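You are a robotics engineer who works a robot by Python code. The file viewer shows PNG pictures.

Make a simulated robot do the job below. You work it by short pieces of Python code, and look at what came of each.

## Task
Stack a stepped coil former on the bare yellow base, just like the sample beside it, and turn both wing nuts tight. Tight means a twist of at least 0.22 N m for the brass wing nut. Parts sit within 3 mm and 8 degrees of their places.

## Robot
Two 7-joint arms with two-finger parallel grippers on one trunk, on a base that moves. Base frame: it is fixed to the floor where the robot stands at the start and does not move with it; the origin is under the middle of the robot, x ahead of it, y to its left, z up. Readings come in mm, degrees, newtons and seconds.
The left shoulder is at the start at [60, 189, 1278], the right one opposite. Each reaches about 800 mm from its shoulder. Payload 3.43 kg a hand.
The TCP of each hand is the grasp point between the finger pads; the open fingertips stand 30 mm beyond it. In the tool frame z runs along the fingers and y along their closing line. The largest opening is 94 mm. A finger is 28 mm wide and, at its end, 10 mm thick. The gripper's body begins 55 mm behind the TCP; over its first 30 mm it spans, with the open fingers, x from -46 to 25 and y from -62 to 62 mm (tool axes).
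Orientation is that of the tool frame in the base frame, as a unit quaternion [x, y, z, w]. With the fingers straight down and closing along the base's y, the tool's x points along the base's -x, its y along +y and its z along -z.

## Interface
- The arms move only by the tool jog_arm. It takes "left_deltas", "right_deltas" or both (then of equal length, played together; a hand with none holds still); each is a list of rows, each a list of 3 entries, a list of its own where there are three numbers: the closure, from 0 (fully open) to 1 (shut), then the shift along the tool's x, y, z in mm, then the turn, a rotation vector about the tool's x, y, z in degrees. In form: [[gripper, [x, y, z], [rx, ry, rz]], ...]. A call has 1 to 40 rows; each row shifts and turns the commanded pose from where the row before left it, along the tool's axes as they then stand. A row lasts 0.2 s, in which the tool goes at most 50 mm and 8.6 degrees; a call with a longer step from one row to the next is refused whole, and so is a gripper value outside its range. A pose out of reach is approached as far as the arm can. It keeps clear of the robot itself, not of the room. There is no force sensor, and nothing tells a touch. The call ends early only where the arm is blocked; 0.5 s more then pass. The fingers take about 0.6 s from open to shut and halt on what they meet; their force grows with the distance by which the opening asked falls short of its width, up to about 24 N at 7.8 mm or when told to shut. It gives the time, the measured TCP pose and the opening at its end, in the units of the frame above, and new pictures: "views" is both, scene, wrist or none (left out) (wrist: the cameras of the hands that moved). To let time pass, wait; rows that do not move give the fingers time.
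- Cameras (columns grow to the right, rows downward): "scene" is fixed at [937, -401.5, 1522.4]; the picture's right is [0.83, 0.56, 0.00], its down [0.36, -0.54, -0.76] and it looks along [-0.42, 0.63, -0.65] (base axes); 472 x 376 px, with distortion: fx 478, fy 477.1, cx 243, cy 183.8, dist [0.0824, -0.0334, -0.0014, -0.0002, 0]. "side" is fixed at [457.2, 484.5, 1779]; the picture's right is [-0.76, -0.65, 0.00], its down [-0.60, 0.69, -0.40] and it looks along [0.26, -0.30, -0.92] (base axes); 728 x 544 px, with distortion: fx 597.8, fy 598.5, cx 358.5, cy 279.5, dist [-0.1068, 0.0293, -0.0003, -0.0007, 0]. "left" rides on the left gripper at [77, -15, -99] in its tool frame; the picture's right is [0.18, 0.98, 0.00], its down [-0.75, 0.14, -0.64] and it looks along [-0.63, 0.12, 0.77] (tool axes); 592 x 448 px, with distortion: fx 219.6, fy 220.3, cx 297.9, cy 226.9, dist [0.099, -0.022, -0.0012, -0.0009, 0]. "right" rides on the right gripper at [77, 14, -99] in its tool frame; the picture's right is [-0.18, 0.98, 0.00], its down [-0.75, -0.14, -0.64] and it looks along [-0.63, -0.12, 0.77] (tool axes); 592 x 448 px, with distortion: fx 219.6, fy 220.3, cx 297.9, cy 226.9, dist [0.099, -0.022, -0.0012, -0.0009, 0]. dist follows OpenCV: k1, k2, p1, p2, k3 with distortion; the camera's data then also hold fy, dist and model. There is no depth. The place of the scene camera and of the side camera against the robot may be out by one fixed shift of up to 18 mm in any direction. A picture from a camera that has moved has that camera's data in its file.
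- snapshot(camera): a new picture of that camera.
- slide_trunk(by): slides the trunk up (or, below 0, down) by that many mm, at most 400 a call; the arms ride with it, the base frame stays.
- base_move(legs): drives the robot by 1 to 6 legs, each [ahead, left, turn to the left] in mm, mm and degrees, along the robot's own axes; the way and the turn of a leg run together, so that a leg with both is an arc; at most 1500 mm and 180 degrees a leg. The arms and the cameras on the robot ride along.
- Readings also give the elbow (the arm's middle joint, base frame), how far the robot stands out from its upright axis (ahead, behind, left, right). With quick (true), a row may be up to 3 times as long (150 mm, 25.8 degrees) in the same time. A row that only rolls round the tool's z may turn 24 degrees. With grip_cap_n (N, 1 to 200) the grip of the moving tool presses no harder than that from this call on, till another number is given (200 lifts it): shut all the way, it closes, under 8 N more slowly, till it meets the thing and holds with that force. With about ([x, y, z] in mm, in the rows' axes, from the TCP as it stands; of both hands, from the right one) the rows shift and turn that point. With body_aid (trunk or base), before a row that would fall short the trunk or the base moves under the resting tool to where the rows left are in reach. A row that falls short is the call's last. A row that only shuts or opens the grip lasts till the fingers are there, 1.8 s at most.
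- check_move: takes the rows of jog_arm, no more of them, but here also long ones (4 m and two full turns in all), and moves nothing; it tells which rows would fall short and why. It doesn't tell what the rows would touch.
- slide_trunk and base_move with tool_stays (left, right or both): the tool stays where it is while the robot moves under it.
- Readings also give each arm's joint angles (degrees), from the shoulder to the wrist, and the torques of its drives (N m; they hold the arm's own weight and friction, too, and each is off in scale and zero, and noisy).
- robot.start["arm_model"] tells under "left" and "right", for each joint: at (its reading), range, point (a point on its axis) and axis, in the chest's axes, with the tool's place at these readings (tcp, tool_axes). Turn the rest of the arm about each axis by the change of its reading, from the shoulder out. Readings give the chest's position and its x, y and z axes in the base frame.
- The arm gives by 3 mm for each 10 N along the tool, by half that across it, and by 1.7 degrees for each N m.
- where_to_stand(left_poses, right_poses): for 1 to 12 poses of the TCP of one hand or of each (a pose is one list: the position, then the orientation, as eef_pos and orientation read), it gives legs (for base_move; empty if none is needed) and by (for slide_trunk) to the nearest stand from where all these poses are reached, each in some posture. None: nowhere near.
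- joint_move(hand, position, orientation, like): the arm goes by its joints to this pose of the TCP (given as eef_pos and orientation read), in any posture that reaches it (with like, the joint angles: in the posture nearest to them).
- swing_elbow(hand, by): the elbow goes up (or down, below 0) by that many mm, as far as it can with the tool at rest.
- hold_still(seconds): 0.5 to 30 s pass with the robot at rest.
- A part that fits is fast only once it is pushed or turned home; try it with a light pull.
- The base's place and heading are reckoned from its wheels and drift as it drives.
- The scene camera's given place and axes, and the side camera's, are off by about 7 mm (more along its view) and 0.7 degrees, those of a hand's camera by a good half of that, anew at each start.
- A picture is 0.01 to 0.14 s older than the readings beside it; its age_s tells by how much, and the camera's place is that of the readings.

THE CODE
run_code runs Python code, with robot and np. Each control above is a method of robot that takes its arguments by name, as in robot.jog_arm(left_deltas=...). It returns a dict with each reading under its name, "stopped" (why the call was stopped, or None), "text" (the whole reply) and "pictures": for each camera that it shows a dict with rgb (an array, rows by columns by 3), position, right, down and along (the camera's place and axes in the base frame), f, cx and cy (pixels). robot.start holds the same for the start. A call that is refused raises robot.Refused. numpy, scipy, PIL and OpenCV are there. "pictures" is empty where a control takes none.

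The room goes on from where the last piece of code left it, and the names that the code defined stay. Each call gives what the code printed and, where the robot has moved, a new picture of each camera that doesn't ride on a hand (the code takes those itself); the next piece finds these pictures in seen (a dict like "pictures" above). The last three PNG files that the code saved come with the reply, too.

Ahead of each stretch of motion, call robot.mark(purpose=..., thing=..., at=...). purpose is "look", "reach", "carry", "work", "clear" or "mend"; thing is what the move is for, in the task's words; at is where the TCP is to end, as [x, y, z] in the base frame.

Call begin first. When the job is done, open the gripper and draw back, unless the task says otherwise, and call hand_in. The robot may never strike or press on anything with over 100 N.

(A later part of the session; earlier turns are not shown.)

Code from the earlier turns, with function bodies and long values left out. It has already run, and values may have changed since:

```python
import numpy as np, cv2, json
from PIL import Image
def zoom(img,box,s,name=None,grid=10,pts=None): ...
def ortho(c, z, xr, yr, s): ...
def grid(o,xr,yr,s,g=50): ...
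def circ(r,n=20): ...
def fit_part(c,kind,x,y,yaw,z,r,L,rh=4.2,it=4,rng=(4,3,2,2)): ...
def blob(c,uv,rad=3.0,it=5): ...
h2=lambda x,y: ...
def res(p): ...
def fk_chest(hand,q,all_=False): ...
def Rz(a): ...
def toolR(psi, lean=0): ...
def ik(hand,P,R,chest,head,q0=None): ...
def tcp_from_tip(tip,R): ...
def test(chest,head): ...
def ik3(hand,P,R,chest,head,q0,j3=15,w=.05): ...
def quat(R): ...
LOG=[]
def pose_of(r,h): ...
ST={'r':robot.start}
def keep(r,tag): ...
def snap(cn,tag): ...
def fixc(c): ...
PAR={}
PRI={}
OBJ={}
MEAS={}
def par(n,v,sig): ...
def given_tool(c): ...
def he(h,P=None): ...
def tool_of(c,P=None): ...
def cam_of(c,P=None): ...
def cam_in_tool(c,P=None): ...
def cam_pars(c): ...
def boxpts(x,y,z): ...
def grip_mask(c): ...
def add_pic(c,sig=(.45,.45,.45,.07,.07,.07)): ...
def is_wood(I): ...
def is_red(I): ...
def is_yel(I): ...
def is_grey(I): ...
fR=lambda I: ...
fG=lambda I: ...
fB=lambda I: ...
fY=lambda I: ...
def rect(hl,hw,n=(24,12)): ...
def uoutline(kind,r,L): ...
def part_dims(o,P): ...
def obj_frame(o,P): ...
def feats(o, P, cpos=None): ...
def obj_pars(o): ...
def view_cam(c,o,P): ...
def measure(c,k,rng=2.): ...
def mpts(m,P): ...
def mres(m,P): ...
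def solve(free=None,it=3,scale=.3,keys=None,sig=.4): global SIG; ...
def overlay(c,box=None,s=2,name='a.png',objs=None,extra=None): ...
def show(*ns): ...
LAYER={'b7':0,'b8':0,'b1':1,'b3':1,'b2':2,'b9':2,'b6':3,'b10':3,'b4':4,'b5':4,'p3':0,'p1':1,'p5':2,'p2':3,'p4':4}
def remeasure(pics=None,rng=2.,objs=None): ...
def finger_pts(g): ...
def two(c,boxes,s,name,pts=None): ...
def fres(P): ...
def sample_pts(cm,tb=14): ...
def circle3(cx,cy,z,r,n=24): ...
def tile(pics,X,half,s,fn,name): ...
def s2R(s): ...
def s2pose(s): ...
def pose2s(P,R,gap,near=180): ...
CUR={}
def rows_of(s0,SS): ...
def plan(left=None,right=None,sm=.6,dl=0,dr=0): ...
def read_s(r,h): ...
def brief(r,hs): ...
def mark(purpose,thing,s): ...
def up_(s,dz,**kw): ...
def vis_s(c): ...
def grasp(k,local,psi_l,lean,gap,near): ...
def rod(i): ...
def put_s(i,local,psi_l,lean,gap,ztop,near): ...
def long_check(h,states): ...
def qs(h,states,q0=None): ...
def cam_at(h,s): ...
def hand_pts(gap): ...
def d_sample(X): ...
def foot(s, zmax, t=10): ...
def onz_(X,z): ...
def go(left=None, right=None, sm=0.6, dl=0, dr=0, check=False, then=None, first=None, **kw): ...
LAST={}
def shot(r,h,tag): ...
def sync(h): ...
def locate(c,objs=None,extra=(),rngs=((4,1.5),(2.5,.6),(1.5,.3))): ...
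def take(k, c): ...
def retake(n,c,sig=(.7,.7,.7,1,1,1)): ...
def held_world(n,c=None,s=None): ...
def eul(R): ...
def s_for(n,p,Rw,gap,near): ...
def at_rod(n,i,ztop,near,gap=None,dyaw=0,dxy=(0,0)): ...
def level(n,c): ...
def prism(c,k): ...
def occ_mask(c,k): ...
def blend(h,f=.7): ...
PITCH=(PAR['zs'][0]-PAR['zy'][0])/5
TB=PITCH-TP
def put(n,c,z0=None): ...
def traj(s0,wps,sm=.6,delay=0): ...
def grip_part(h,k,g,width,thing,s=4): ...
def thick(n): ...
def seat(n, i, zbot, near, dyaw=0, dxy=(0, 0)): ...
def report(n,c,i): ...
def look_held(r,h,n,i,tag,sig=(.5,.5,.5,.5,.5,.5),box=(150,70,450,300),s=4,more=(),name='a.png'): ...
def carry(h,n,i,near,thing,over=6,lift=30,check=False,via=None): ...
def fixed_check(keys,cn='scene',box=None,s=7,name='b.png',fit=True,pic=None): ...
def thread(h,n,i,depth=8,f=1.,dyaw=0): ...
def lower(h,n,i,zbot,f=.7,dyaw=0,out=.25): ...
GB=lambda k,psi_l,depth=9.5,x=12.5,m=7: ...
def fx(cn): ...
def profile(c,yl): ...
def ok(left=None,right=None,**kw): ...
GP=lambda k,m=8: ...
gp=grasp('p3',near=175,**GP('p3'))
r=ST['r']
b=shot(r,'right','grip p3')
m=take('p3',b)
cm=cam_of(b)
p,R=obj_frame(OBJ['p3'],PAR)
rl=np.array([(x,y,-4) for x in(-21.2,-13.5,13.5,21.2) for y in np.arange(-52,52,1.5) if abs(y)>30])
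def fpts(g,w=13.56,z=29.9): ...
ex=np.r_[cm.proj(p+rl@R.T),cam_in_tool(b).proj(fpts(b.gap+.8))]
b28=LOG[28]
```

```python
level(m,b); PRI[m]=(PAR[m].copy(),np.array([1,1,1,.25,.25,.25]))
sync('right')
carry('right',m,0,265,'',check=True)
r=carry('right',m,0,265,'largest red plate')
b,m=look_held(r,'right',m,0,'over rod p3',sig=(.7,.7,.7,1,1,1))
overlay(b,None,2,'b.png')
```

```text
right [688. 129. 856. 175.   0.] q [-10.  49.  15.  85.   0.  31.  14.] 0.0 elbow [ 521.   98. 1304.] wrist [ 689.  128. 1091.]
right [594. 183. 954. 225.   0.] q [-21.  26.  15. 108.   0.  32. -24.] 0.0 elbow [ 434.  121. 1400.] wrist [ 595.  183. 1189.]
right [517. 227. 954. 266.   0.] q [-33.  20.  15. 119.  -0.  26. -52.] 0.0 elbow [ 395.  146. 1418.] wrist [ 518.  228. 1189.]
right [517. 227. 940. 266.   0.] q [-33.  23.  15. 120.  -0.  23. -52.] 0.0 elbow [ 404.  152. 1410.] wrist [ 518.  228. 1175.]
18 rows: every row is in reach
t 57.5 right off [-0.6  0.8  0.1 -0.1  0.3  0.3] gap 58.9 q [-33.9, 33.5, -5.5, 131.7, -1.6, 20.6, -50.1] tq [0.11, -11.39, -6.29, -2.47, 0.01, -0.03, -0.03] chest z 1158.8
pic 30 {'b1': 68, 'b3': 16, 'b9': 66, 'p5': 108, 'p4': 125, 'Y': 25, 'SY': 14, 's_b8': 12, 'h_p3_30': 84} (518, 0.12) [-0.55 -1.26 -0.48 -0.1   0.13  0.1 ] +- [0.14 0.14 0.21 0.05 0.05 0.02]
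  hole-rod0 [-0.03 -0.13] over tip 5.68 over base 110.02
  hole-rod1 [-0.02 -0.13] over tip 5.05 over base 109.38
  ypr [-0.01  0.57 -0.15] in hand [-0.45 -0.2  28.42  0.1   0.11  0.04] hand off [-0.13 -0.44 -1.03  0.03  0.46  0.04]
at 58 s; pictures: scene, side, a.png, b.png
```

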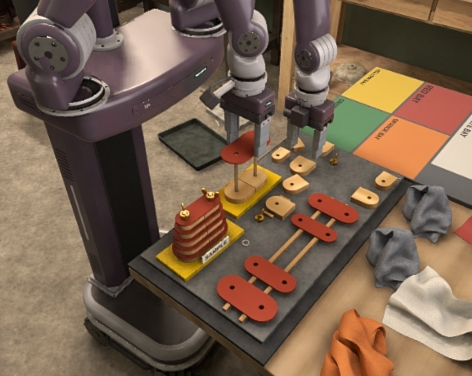

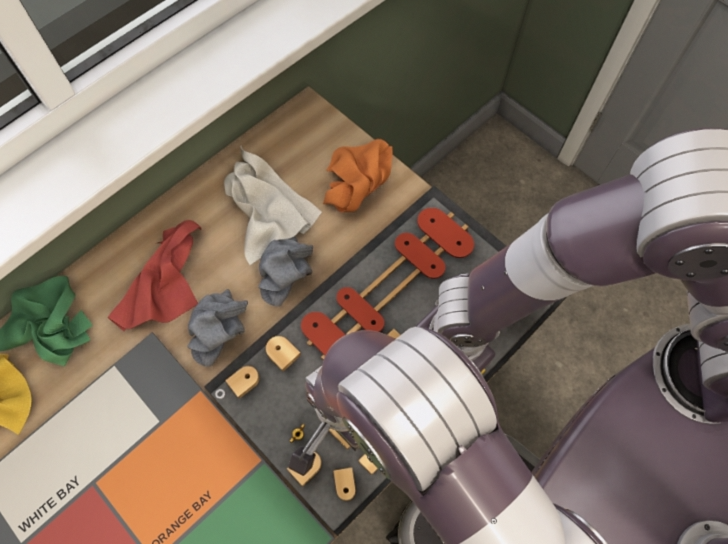

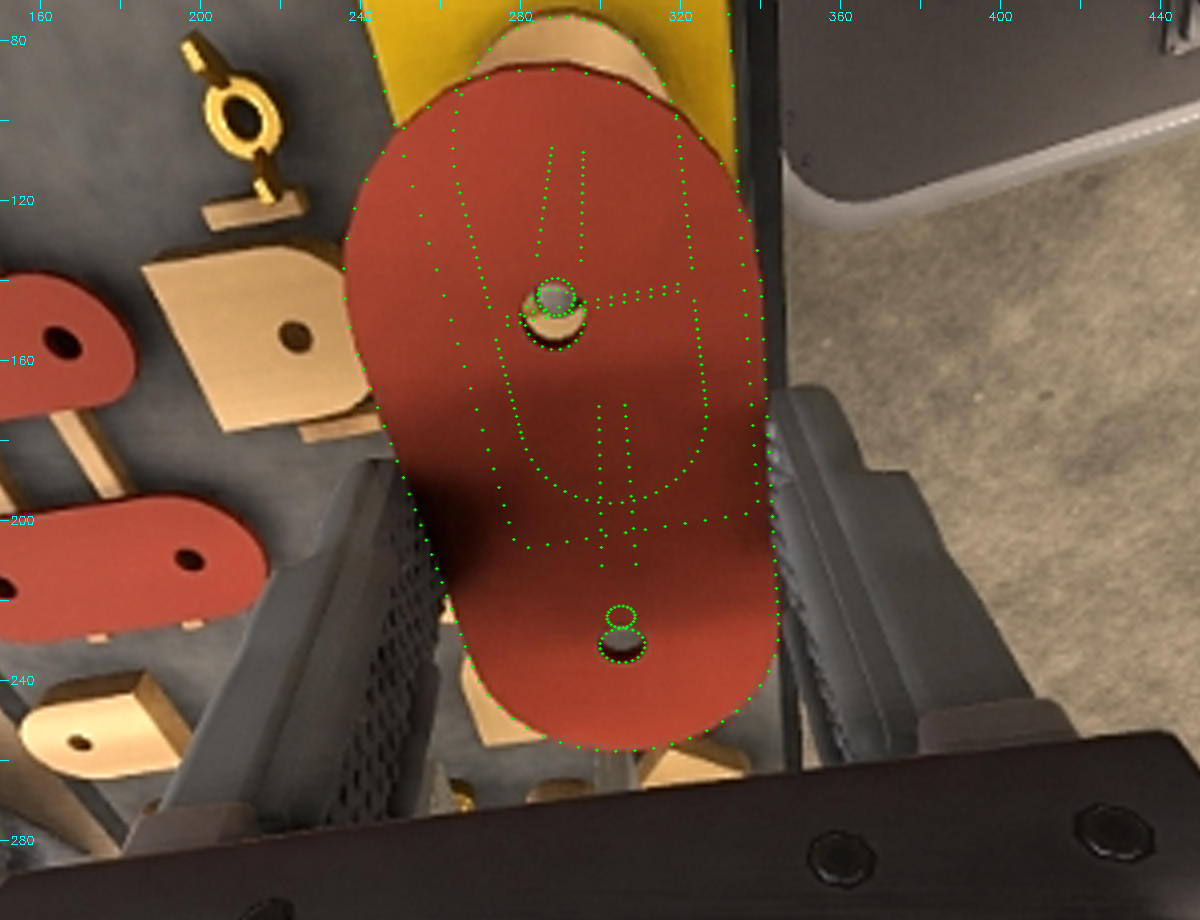

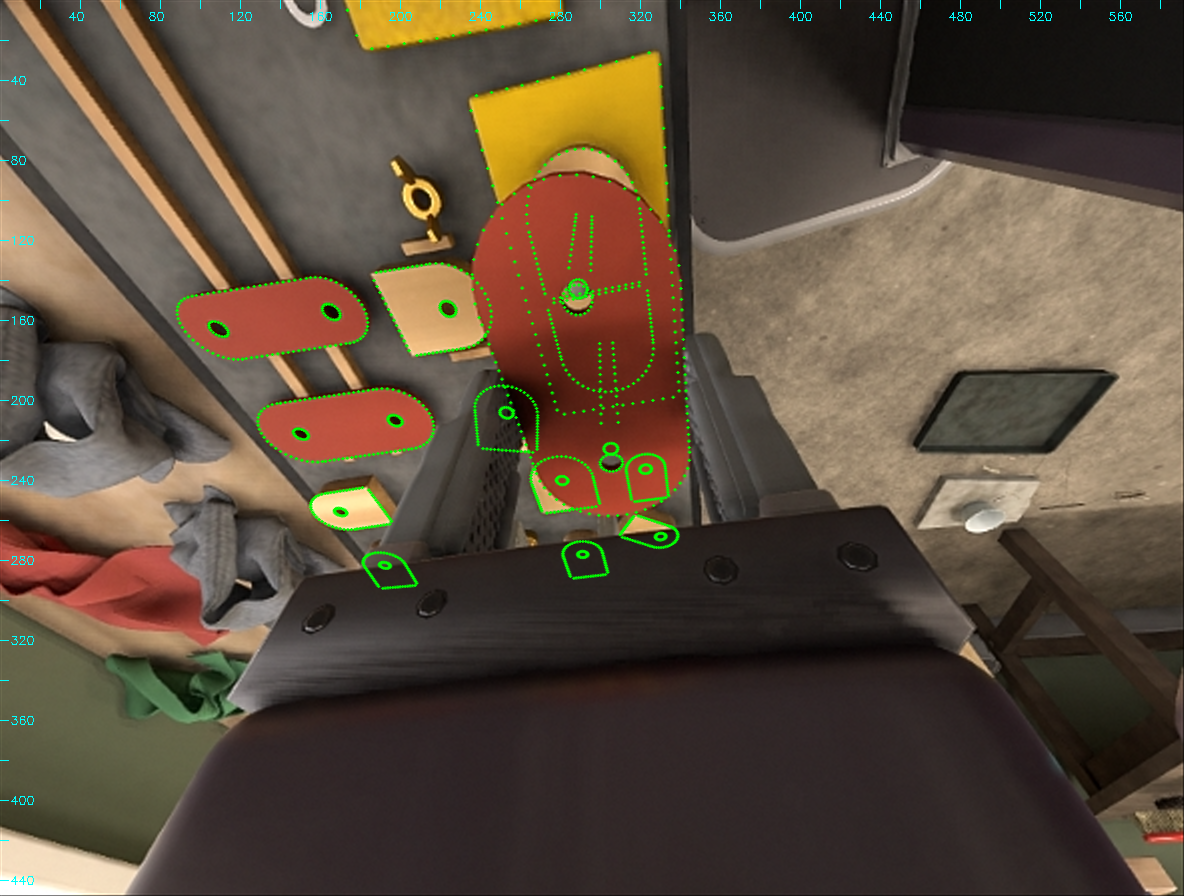

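```python
r=thread('right',m,0,depth=9)
b,m=look_held(r,'right',m,0,'on rod p3',sig=(.7,.7,.7,2,2,2))
```

```text
t 59.2 right off [-0.2  1.6  0.2  0.1  0.  -0.1] gap 58.9 q [-33.7, 35.6, -4.4, 131.0, -0.1, 18.2, -51.7] tq [0.13, -11.34, -6.25, -2.53, -0.07, -0.01, -0.04] chest z 1160.4
pic 31 {'b1': 72, 'b3': 27, 'b9': 69, 'p5': 112, 'p4': 124, 'Y': 26, 'SY': 12, 's_b8': 12, 'h_p3_31': 67} (521, 0.122) [-0.14 -1.23 -0.15 -0.13  0.12 -0.03] +- [0.12 0.12 0.18 0.05 0.05 0.02]
  hole-rod0 [0.22 0.85] over tip -8.2 over base 96.13
  hole-rod1 [0.48 0.83] over tip -8.79 over base 95.54
  ypr [-0.24  0.53  1.55] in hand [-0.52 -0.45 27.8  -1.21  0.49  0.27] hand off [ 0.19  0.81 -0.11 -0.02  0.14 -0.25]
at 59 s; pictures: scene, side, a.png
```

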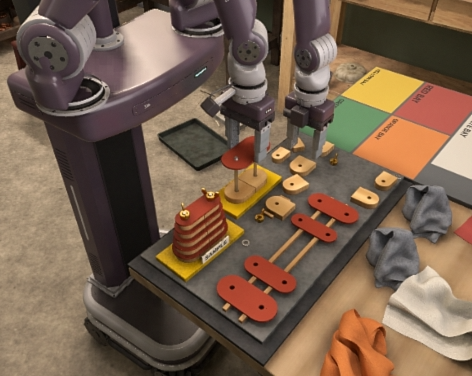

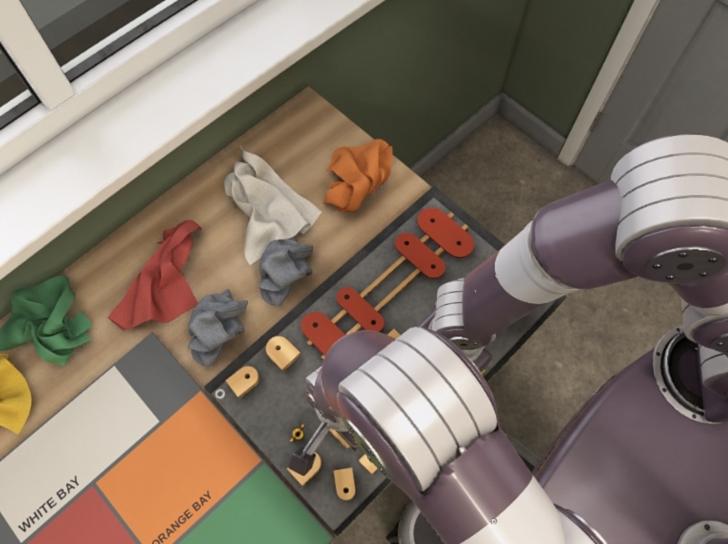

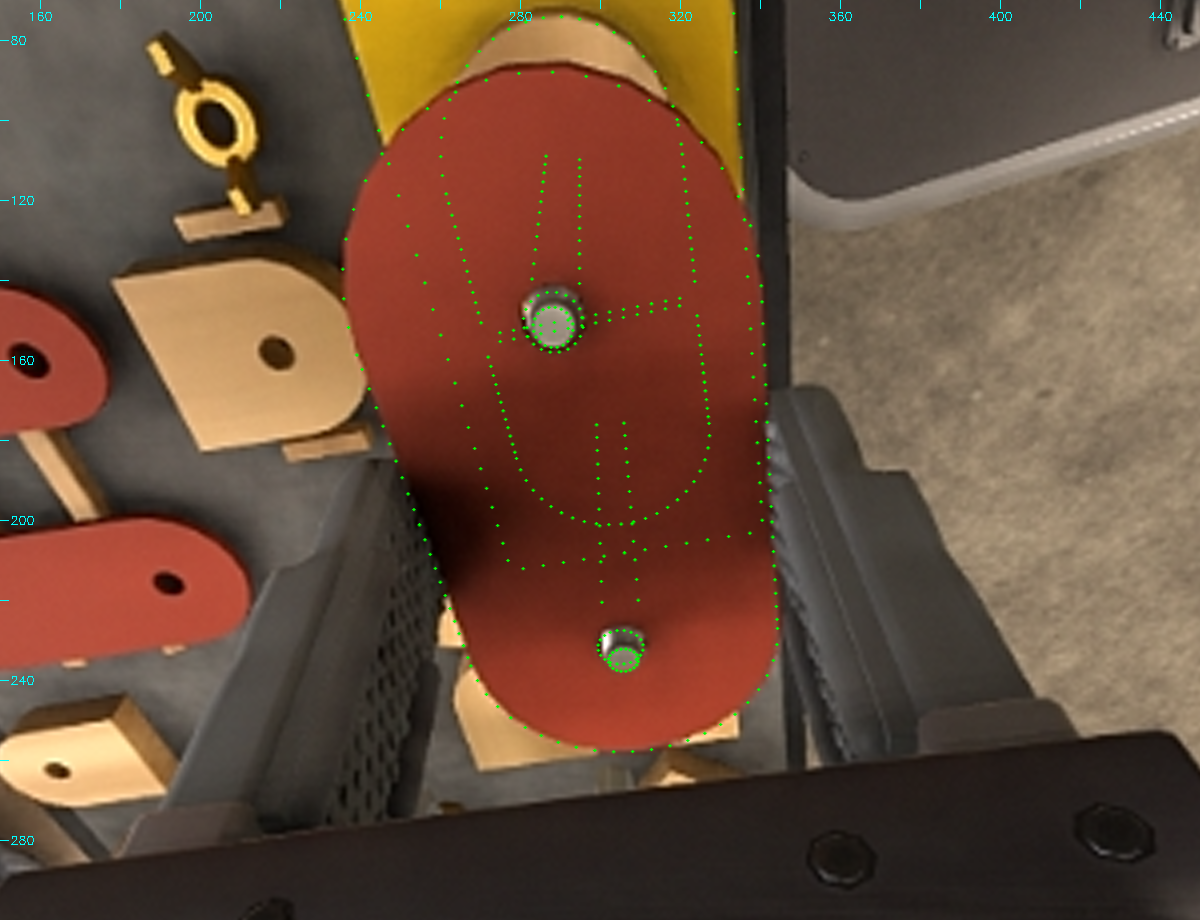

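```python
def look_on(r,h,n,i,tag,box=(130,40,470,300),s=4,name='a.png'):
    # part is on the rod: its holes are hidden; keep the in-hand pose, only report how far the outline is from it
    c=shot(r,h,tag); old=PAR[n].copy(); n=retake(n,c,(.25,.25,.25,.4,.4,.4)); OBJ[n]['holes']=False
    locate(c,extra=[n]); report(n,c,i); mm=MEAS.get((c.id,n))
    if mm: print('  outline px',np.percentile(np.abs(mres(mm,PAR)),[50,80]).round(2),mm['ok'].sum(),'shift',(PAR[n]-old).round(2))
    overlay(c,box,s,name,objs=[k for k in c.objs if k in('Y',n)]); return c,n
MEAS.pop((b.id,m)); PAR[m]=PAR['h_p3_30'].copy(); PRI[m]=(PAR[m].copy(),np.full(6,.3))
r=lower('right',m,0,PAR['zy'][0]+TB)
b,m=look_on(r,'right',m,0,'down p3')
```

```text
palm limit: stops 4.5 high
t 61.4 right off [-0.4  2.4 -0.2  0.1 -0.2  0.3] gap 58.9 q [-33.6, 46.7, 1.2, 126.4, -0.2, 5.7, -51.7] tq [0.15, -12.45, -6.57, -1.39, -0.04, 0.02, -0.09] chest z 1160.4
pic 32 {'b1': 72, 'b2': 8, 'p5': 110, 'p4': 113, 'Y': 35, 'h_p3_32': 24} (362, 0.148) [ 0.19 -1.13 -0.36 -0.03  0.14 -0.04] +- [0.07 0.07 0.13 0.05 0.04 0.02]
  hole-rod0 [0.21 0.62] over tip -85.9 over base 18.43
  hole-rod1 [0.29 0.61] over tip -85.57 over base 18.76
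  ypr [-0.07 -0.3  -0.18] in hand [-4.900e-01 -2.000e-01  2.839e+01  1.100e-01 -1.000e-02  5.000e-02] hand off [ 0.23  0.56 -0.34 -0.07 -0.17  0.17]
  outline px [0.44 0.96] 24 shift [-0.04 -0.   -0.02  0.01 -0.12  0.  ]
at 61 s; pictures: scene, side, a.png
```

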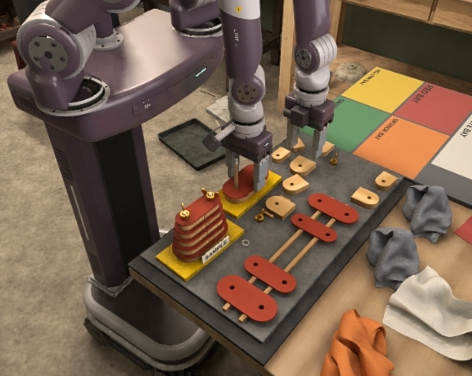

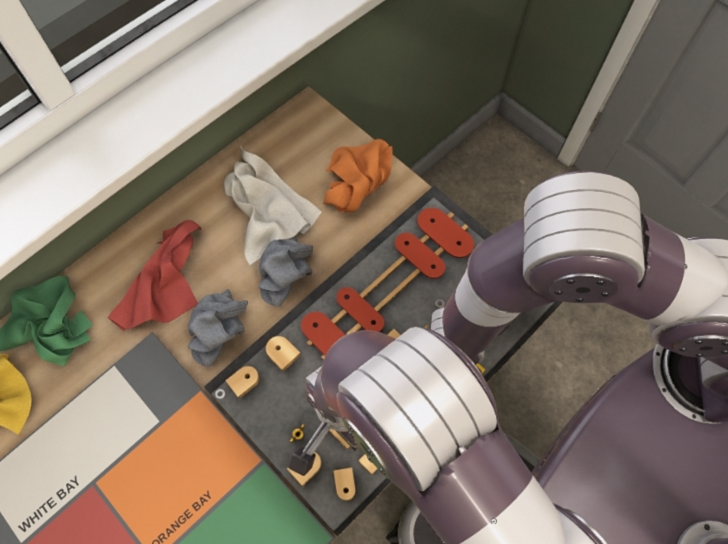

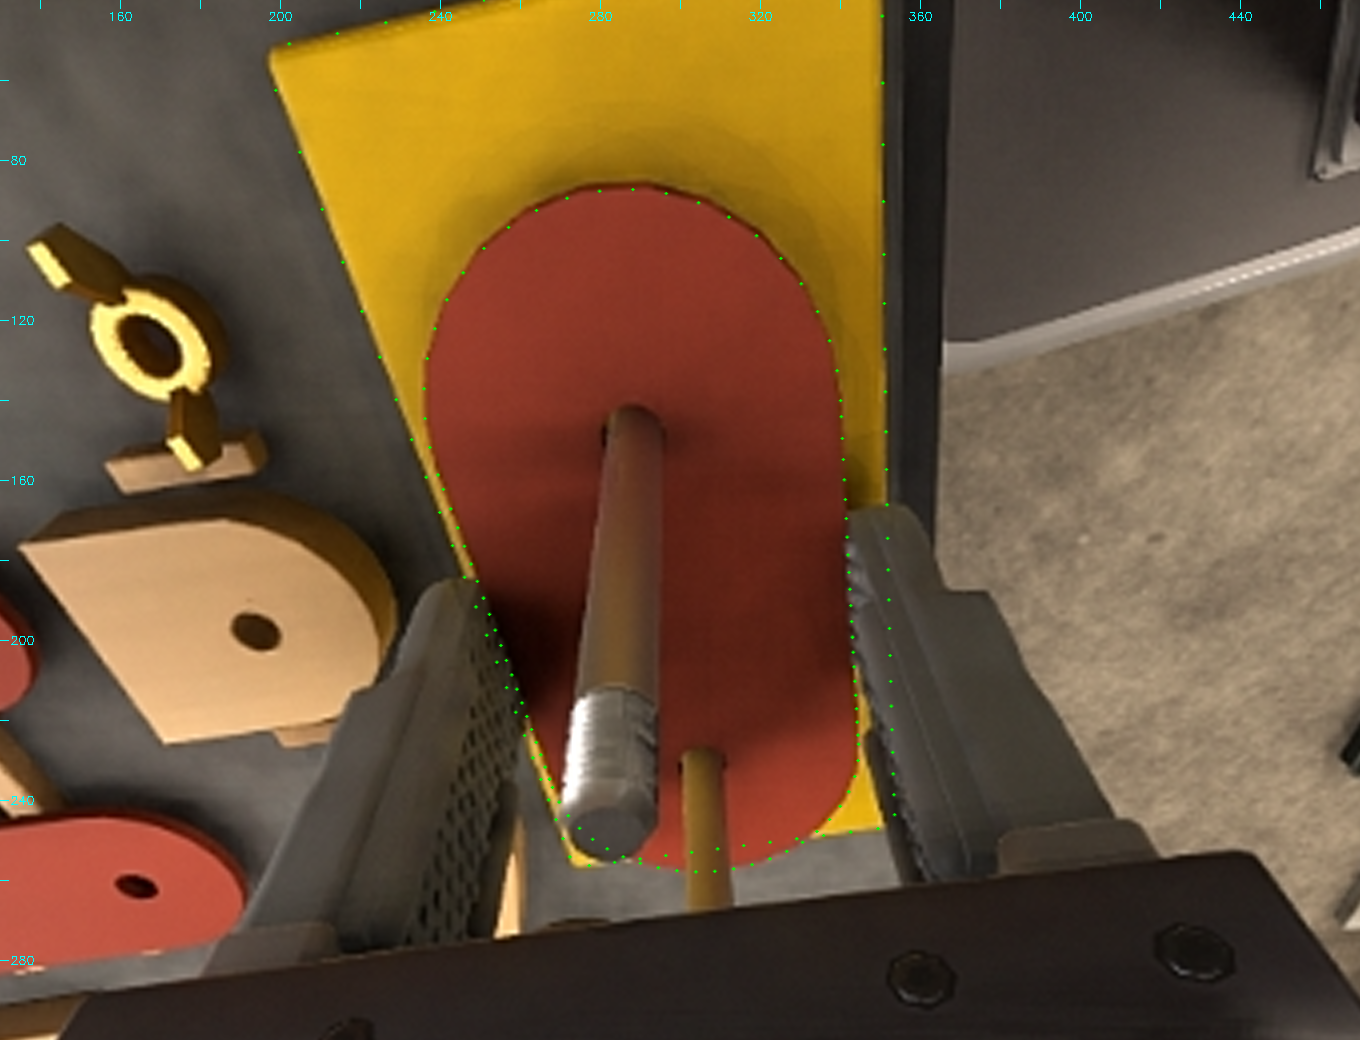

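```python
put(m,b)
def leave_right(k,thing,open_to,hover=30):
    h='right'; blend(h,.7); c0=CUR[h].copy(); c0[6]=open_to
    gp=grasp(k,near=175,**GP(k)); hv=up_(gp,hover); top=c0.copy(); top[2]=PAR['rod'][2]+22
    mid=top+(hv-top)*.5; mid[2]=top[2]-8; mid[0]=max(mid[0],635); mid[6]=hv[6]
    W=[(up_(c0,10),60),(top,150),(mid,200),(up_(hv,12),200),(hv,80)]
    TT=plan(right=W)[0]; print('clear of sample',min(round(d_sample(s2pose(s)[0]+hand_pts(s[6])@s2pose(s)[1].T)) for s in TT['right']))
    mark('clear',thing,hv)
    r=go(right=W,first={h:open_to},sm=.4,views='wrist'); c=shot(r,h,'pre '+k); locate(c); print('hand off',(vis_s(c)-CUR[h])[:6].round(2)); return c
b=leave_right('p1','largest red plate',67)
c=fixed_check(['s_p3'],pic=fx('scene'),box=(205,130,295,225))
def refresh(h):
    c=snap(h,'again'); add_pic(c); LAST[h]=c; locate(c); return c
a=refresh('left'); g3=grasp('b3',near=85,**GB('b3',0))
a,n=grip_part('left','b3',g3,46,'wooden half of the second step')
```

```text
clear of sample 40
t 66.9 right off [-1.4 -0.7  0.9  0.1  0.   0. ] gap 62.1 q [7.9, 55.2, -2.7, 101.8, -0.3, 25.6, -2.8] tq [-0.08, -14.23, -8.4, -3.36, -0.05, 0.05, -0.03] chest z 1159.5
pic 33 {'p1': 124, 'p2': 77, 'p4': 14} (215, 0.172) [-0.07  0.55 -0.09  0.02 -0.   -0.04] +- [0.1  0.08 0.14 0.05 0.07 0.04]
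hand off [-1.21 -0.29  0.73  0.09 -0.02 -0.06]
s_p3 [0.24 0.59] -0.07 [1. 1. 2.]
pic 35 {'b3': 82, 'b2': 75, 'b9': 82, 'b6': 58, 'b10': 55, 'b4': 70, 'b5': 82, 'p5': 55, 'Y': 15} (574, 0.114) [ 0.41  0.02 -0.12 -0.03 -0.03 -0.  ] +- [0.04 0.05 0.06 0.03 0.02 0.01]
t 69.2 left off [ 0.3 -0.1 -0.1 -0.3  0.3 -0.1] gap 45.5 q [-10.4, 39.2, 25.6, 106.8, -1.0, 8.3, -83.5] tq [1.3, -13.24, -8.0, -0.34, 0.03, 0.08, 0.24] chest z 1159.5
pic 36 {'b2': 15, 'b9': 82, 'b6': 56, 'b4': 73, 'b5': 75, 'p5': 9, 'h_b3_36': 52} (362, 0.121) [ 0.02 -0.11 -0.33 -0.08  0.01  0.02] +- [0.03 0.03 0.04 0.05 0.02 0.01]
part [578.67 357.39 829.42] [85.33  0.39 -0.22] was [577.99 357.21  85.33] [829.54] hand off [ 0.53 -0.02 -0.08 -0.2   0.17  0.03]
at 69 s; pictures: scene, side, b.png, a.png
```

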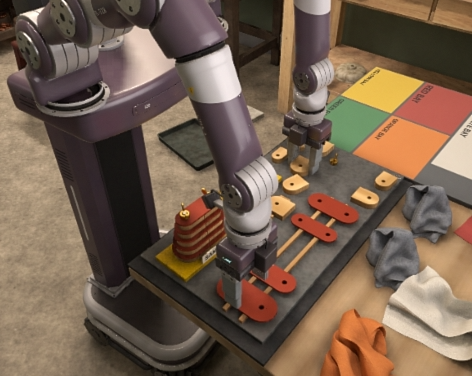

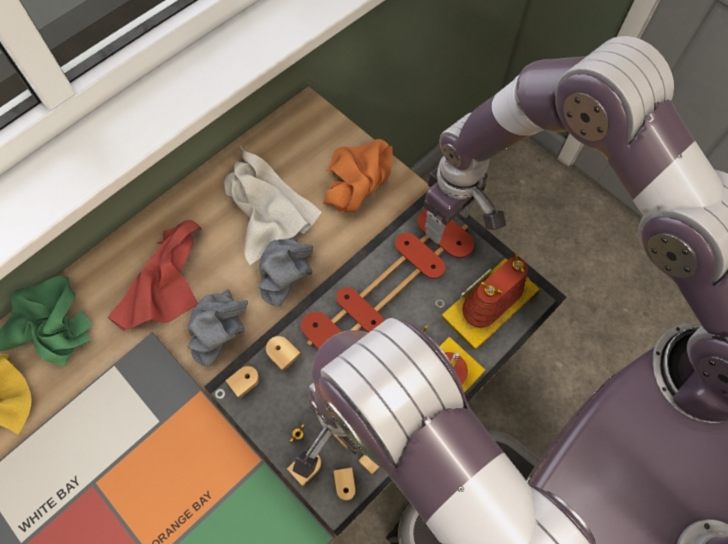

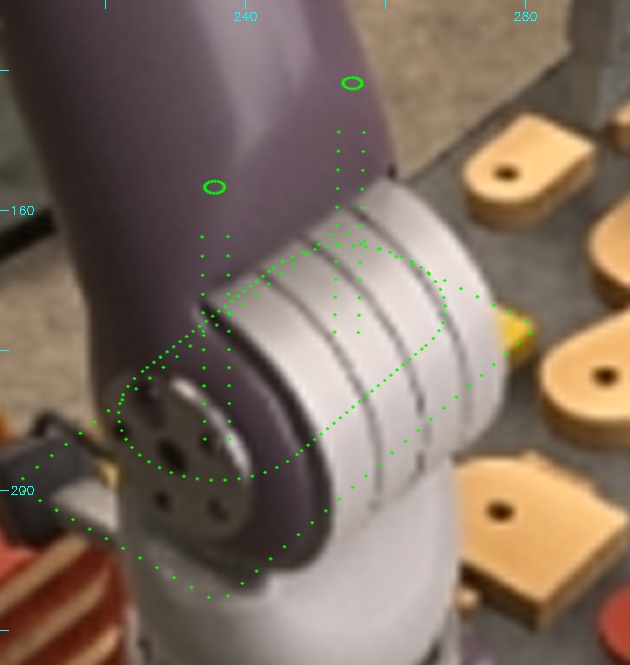

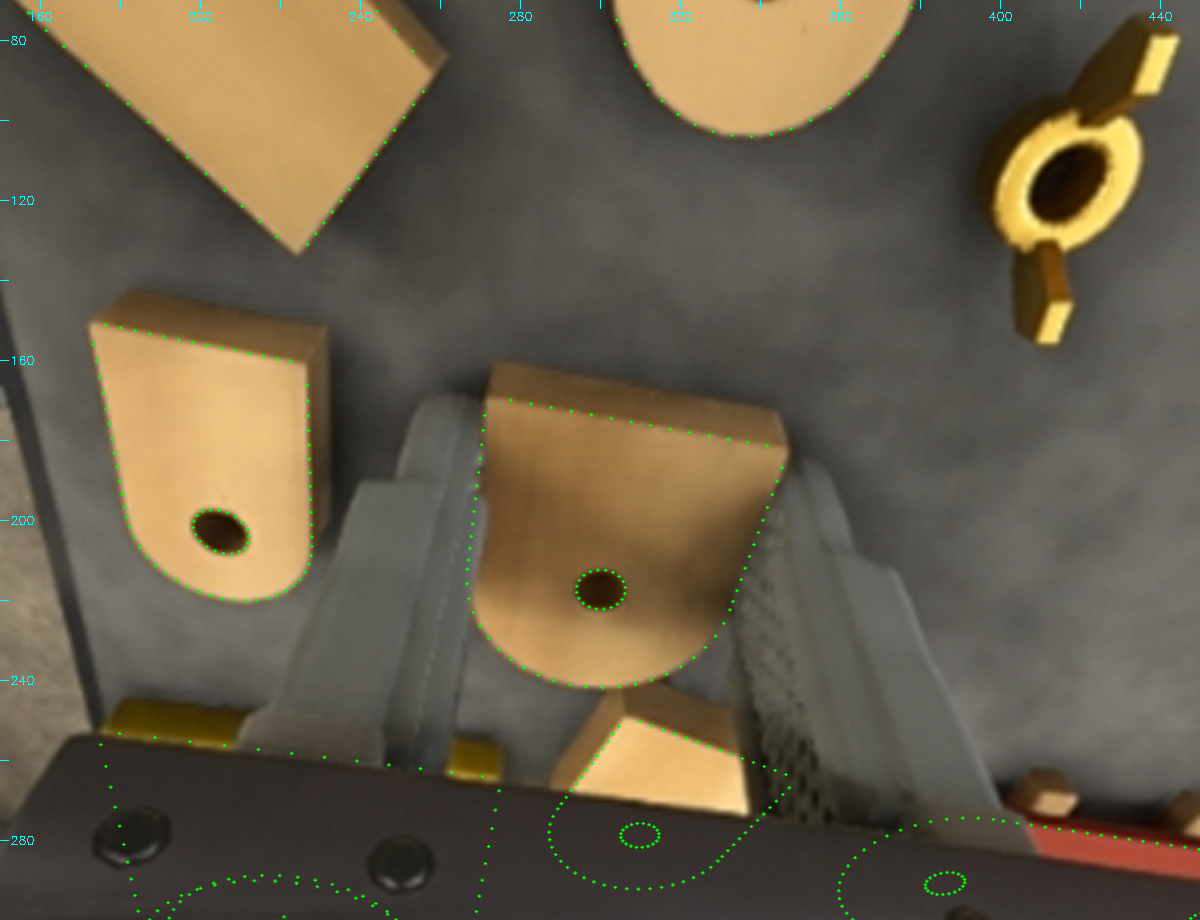

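```python
src6=r'''
def dense(x,y,z,st=4):
    f=lambda a:np.linspace(a[0],a[1],max(2,int(abs(a[1]-a[0])/st)+1))
    return np.stack(np.meshgrid(f(x),f(y),f(z)),-1).reshape(-1,3)
def hand_cloud(h,gap):
    g=gap/2; cy=-16 if h=='left' else 14
    return np.r_[dense((-14,14),(g,g+10),(10,30)),dense((-14,14),(-g-10,-g),(10,30)),dense((-14,14),(g,g+16),(-55,10)),dense((-14,14),(-g-16,-g),(-55,10)),dense((-46,25),(-64,64),(-60,-55),5),dense((64,100),(cy-16,cy+16),(-120,-88),6)]
def held_cloud(n):
    o=OBJ[n]; p,R=obj_frame(o,PAR); A=feats(o,PAR)[0][0]; A=np.concatenate([A*f for f in(1,.75,.5,.25,0)])
    return p+np.r_[A,A-[0,0,thick(n)]]@R.T
def d_rods(X):
    return min(np.hypot(np.maximum(np.linalg.norm(X[:,:2]-rod(i)[:2],axis=1)-3.8,0),np.maximum(X[:,2]-PAR['rod'][2],0)).min() for i in(0,1))
def clear(h,W,n=None,sm=.6):
    T=traj(CUR[h],W,sm); T=np.array([T[i]+(T[i+1]-T[i])*f for i in range(len(T)-1) for f in(0,.5)]); o=[]
    for s in T:
        P,R=s2pose(s); X=hand_cloud(h,s[6] if n is None else ST['r'][h+'_finger_gap'])
        if n: X=np.r_[X,held_cloud(n)]
        X=P+X@R.T; o.append((d_rods(X),d_sample(X)))
    return np.array(o)
def carry(h,n,i,near,thing,over=6,lift=30,check=False):
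    sync(h); c0=CUR[h].copy(); H=seat(n,i,PAR['rod'][2]+over,near); top=up_(H,14)
    for f in (.55,.45,.35,.25,.15,.05):
        m=c0+(top-c0)*f; m[2]=top[2]; m[3]=c0[3]+(top[3]-c0[3])*.55
        W=[(up_(c0,lift),90),(m,200),(top,200),(H,60)]
        cl=clear(h,W,n); k=np.argmax(np.r_[np.linalg.norm(np.repeat(traj(CUR[h],W)[:-1,:2],2,0)-H[:2],axis=1),0]<8)
        if cl[:k].min()>=min(14,cl[0].min()-1): break
    print('via',f,'clearance rods, sample',cl[:k].min(0).round(1))
    if check: return go(**{h:W},check=True)
    kind=OBJ[n]['kind']; zb=PAR['zy'][0]+{'b':PITCH*OBJ[n].get('k',0),'p':PITCH*OBJ[n].get('k',0)+TB,'w':5*PITCH,'n':5*PITCH+1.6}[kind]
    mark('carry',thing,seat(n,i,zb,near))
    return go(**{h:W},views='wrist')
'''
exec(src6)
level(n,a)
r=carry('left',n,0,85,'wooden half of the second step')
a,n=look_held(r,'left',n,0,'over rod b3',more=['s_p3','zs_p3']); print(PAR['s_p3']-PAR['Y'],PAR['zs_p3']-PAR['zy'])
```

```text
via 0.45 clearance rods, sample [15.3 80.5]
t 71.9 left off [-1.9  0.6  0.4 -0.   0.1 -0.1] gap 45.5 q [-40.2, 22.6, 18.3, 112.5, -0.3, 26.7, -54.4] tq [0.8, -11.06, -8.67, -2.51, -0.09, 0.04, 0.16] chest z 1159.5
pic 37 {'b1': 82, 'b2': 61, 'p1': 8, 'p5': 111, 'p2': 59, 'p4': 124, 'Y': 41, 'R': 20, 's_p3': 14, 'h_b3_37': 48} (568, 0.112) [ 0.64  0.04 -0.03 -0.1   0.04  0.03] +- [0.1  0.1  0.18 0.04 0.04 0.02]
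  hole-rod0 [-0.43  0.29] over tip 5.88 over base 110.22
  ypr [ 0.01  0.16 -0.13] in hand [-1.223e+01  1.700e-01  2.038e+01 -1.400e-01 -1.500e-01  1.000e-02] hand off [-0.47  0.3  -0.25  0.03 -0.01  0.01]
[ 0.6685216   0.52025226 -0.32312855] [18.38703802]
at 72 s; pictures: scene, side, a.png
```

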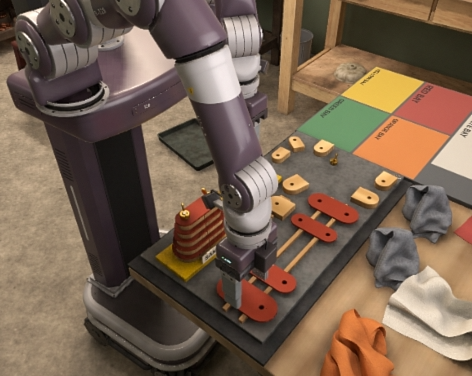

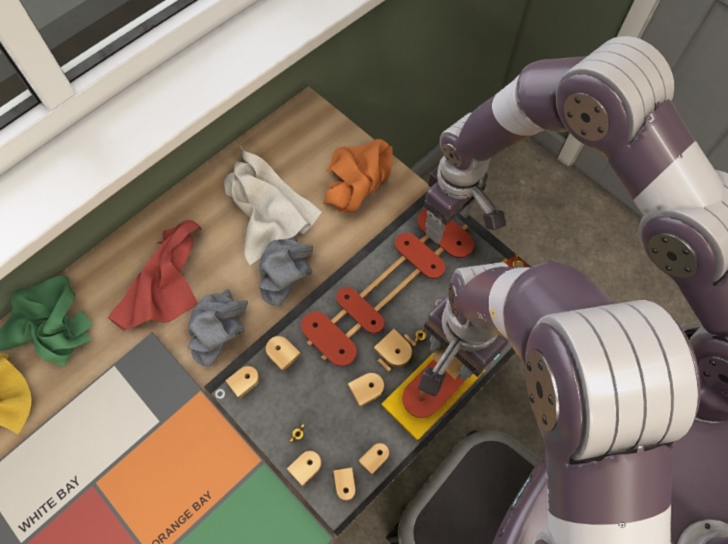

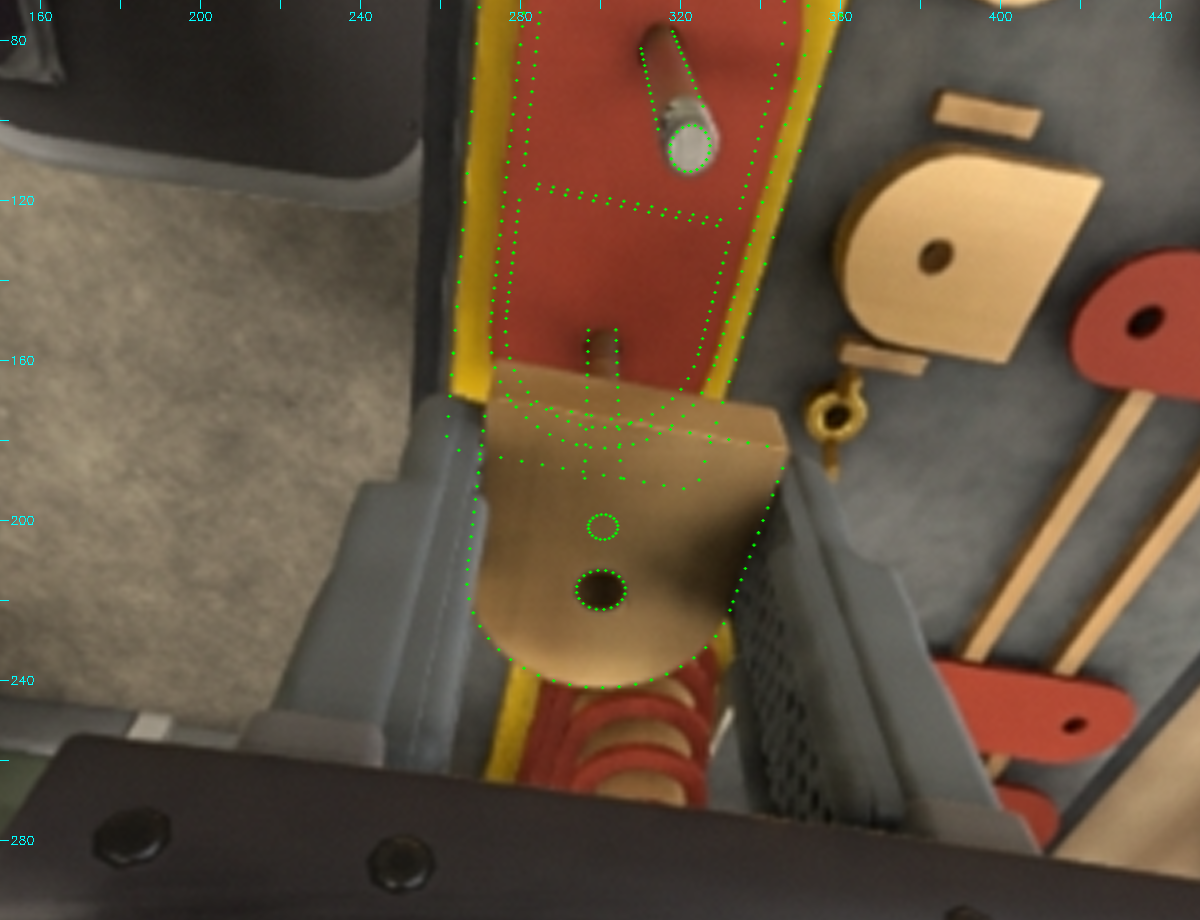

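```python
def thread_and_lower(h,n,i,dyaw=0,depth=8):
    o=OBJ[n]; r=thread(h,n,i,depth,dyaw=dyaw); old=PAR[n].copy()
    c,n=look_on(r,h,n,i,'on rod '+o['base'],name='b.png')
    mm=MEAS.get((c.id,n)); bad=mm is None or np.median(np.abs(mres(mm,PAR)))>.7 or (vis_s(c)-CUR[h])[2]>1.3
    if bad: print('NOT THREADED?'); return c,n,False
    zb=PAR['zy'][0]+PITCH*o['k']+(TB if o['kind']=='p' else 0)
    r=lower(h,n,i,zb+.4,dyaw=dyaw)
    c,n=look_on(r,h,n,i,'down '+o['base']); print('  seat should be',round(zb-PAR['zy'][0],1)); return c,n,True
a,n,okk=thread_and_lower('left',n,0)
```

```text
t 73.6 left off [-0.1 -0.7  1.1 -0.1 -0.2 -0.2] gap 45.5 q [-40.1, 24.3, 19.2, 111.8, -0.4, 24.7, -54.5] tq [1.67, -11.84, -8.22, -1.44, 0.04, 0.08, 0.15] chest z 1160.4
pic 38 {'b1': 82, 'b2': 60, 'p5': 103, 'p2': 60, 'p4': 123, 'Y': 40, 'R': 20, 's_p3': 15, 'h_b3_38': 26} (529, 0.119) [ 0.52 -0.14  0.03 -0.09  0.04  0.04] +- [0.09 0.1  0.18 0.04 0.04 0.02]
  hole-rod0 [0.74 0.34] over tip -7.53 over base 96.81
  ypr [ 0.01  0.44 -0.16] in hand [-1.202e+01  3.200e-01  2.045e+01 -2.200e-01 -4.300e-01  1.000e-02] hand off [ 0.55  0.23  0.5   0.   -0.16 -0.07]
  outline px [0.13 0.22] 26 shift [ 0.21  0.14  0.07 -0.09 -0.28 -0.  ]
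t 75.8 left off [-2.4 -0.   1.5 -0.1 -0.   0. ] gap 45.5 q [-40.5, 35.1, 24.3, 106.5, -1.2, 14.5, -53.2] tq [0.77, -13.29, -7.86, -1.06, 0.12, -0.05, 0.08] chest z 1160.4
pic 39 {'b1': 82, 'b2': 54, 'p5': 21, 'p4': 104, 'Y': 22, 'SY': 9, 's_p3': 9, 'h_b3_39': 19} (320, 0.119) [ 0.78 -0.63 -0.54 -0.07 -0.02  0.08] +- [0.06 0.09 0.13 0.05 0.04 0.03]
  hole-rod0 [-0.52 -0.53] over tip -85.4 over base 18.93
  ypr [0.13 0.28 0.02] in hand [-11.99   0.32  20.41  -0.2   -0.6   -0.03] hand off [-0.51 -0.25  0.06  0.09 -0.11 -0.  ]
  outline px [0.1  0.17] 19 shift [ 0.02  0.   -0.03  0.02 -0.17 -0.04]
  seat should be 18.4
at 76 s; pictures: scene, side, b.png, a.png
```

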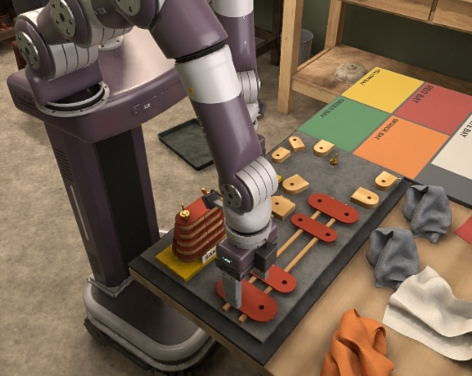

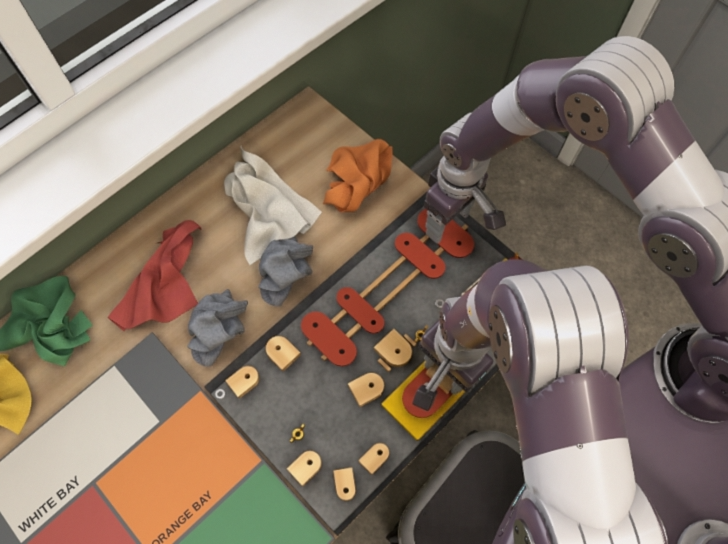

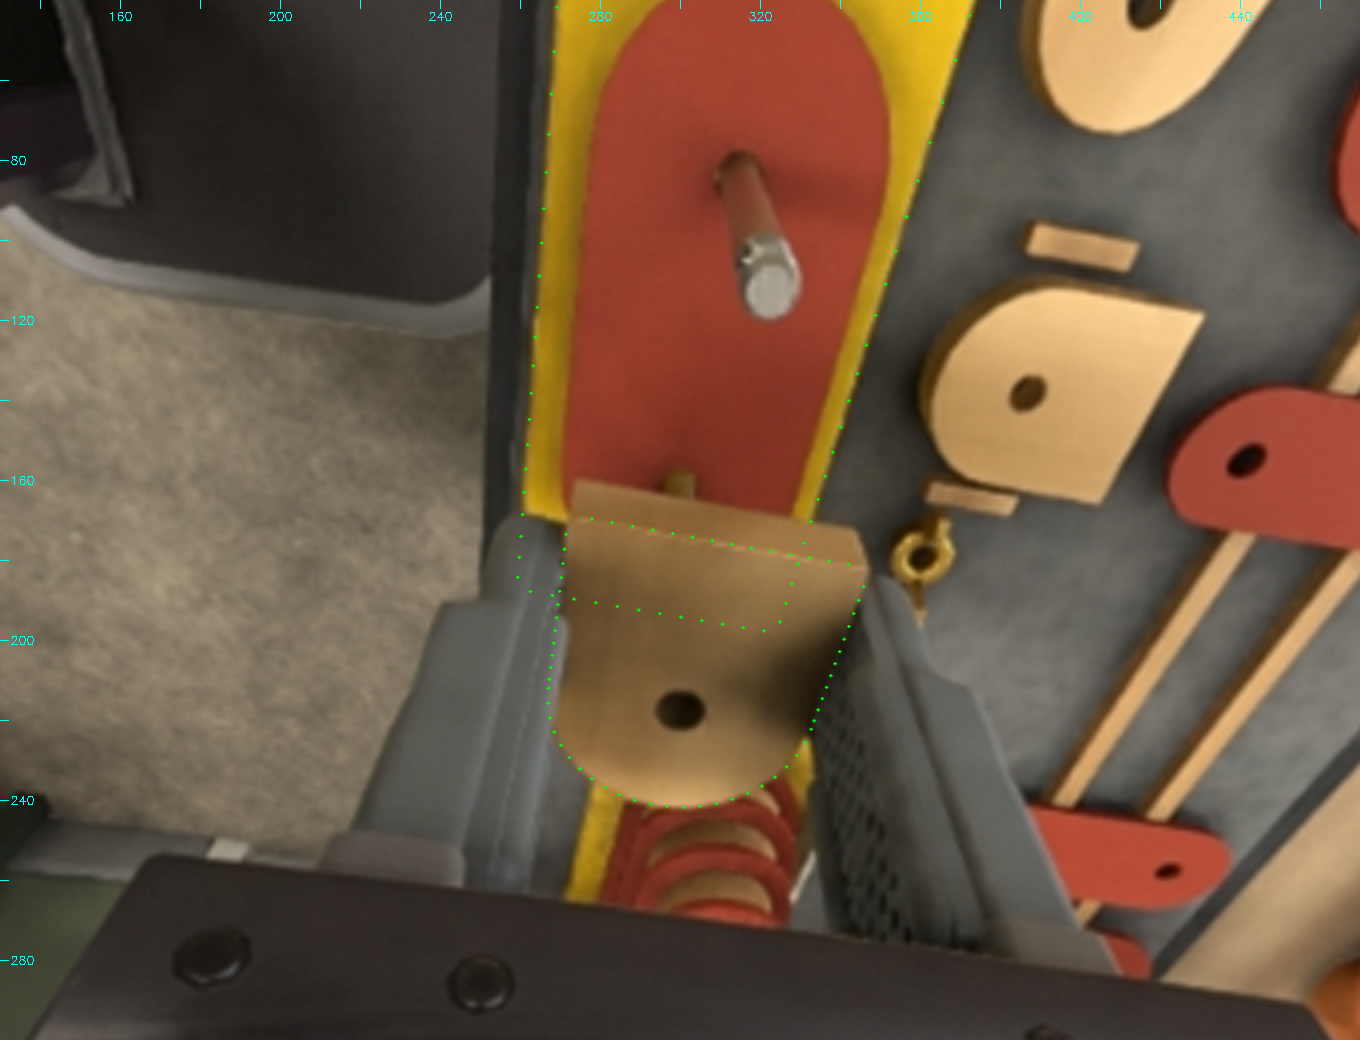

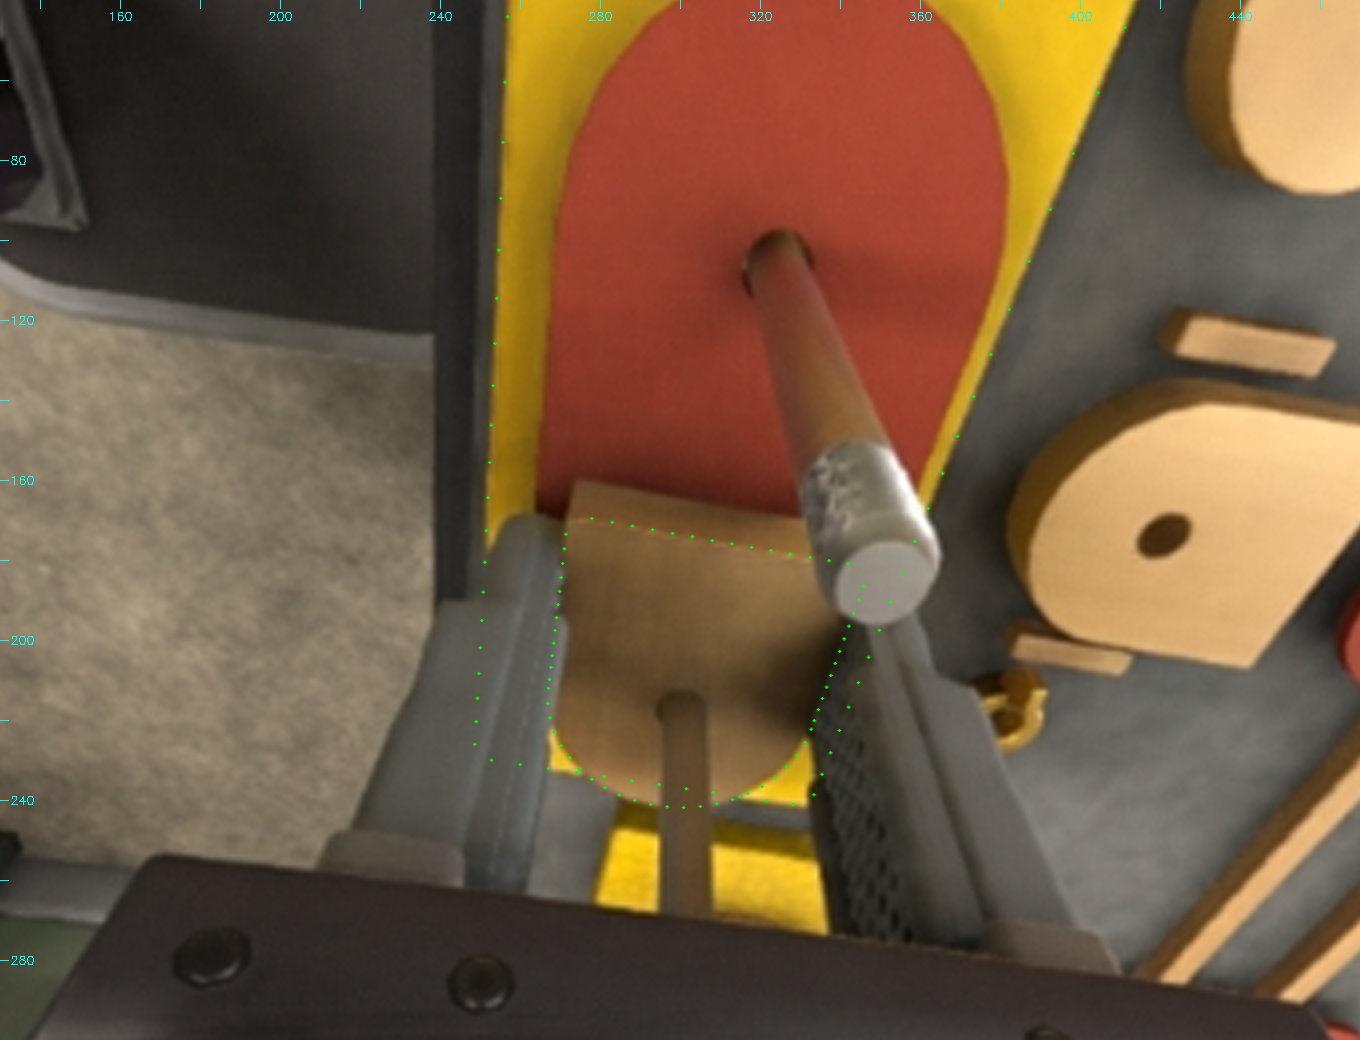

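```python
zm=PAR['zb'][0]-TB
ims=[]
for z in (zm+4,zm+6,zm+8):
    row=[]
    for i in (39,32,16):
        row.append(grid(ortho(cam_of(LOG[i]),z,(570,640),(150,260),4),(570,640),(150,260),4,10))
    ims.append(np.hstack(row))
Image.fromarray(np.vstack(ims)).save('a.png')
cs=keep({'pictures':seen},'x'); cr=cam_of(LAST['right'])
bx=np.array([cr.pos+cr.R.T@[x,y,z] for x in(-12,12) for y in(-12,12) for z in(0,-24)]+[cr.pos])
o=[]
for cn in ('scene','side'):
    k=cam_of(cs[cn]); u=k.proj(cr.pos).astype(int); o.append(zoom(k.rgb,(u[0]-30,u[1]-30,u[0]+30,u[1]+30),10,pts=k.proj(bx)))
Image.fromarray(np.hstack(o)).save('b.png'); print((bx-cr.pos).round(0))
```

```text
[[-12.  -9.  -8.]
 [-27.  -5.  11.]
 [  6. -14.   8.]
 [ -9. -10.  26.]
 [ -6.  14.  -8.]
 [-21.  18.  11.]
 [ 12.   9.   8.]
 [ -3.  13.  26.]
 [  0.   0.   0.]]
at 76 s; pictures: a.png, b.png
```

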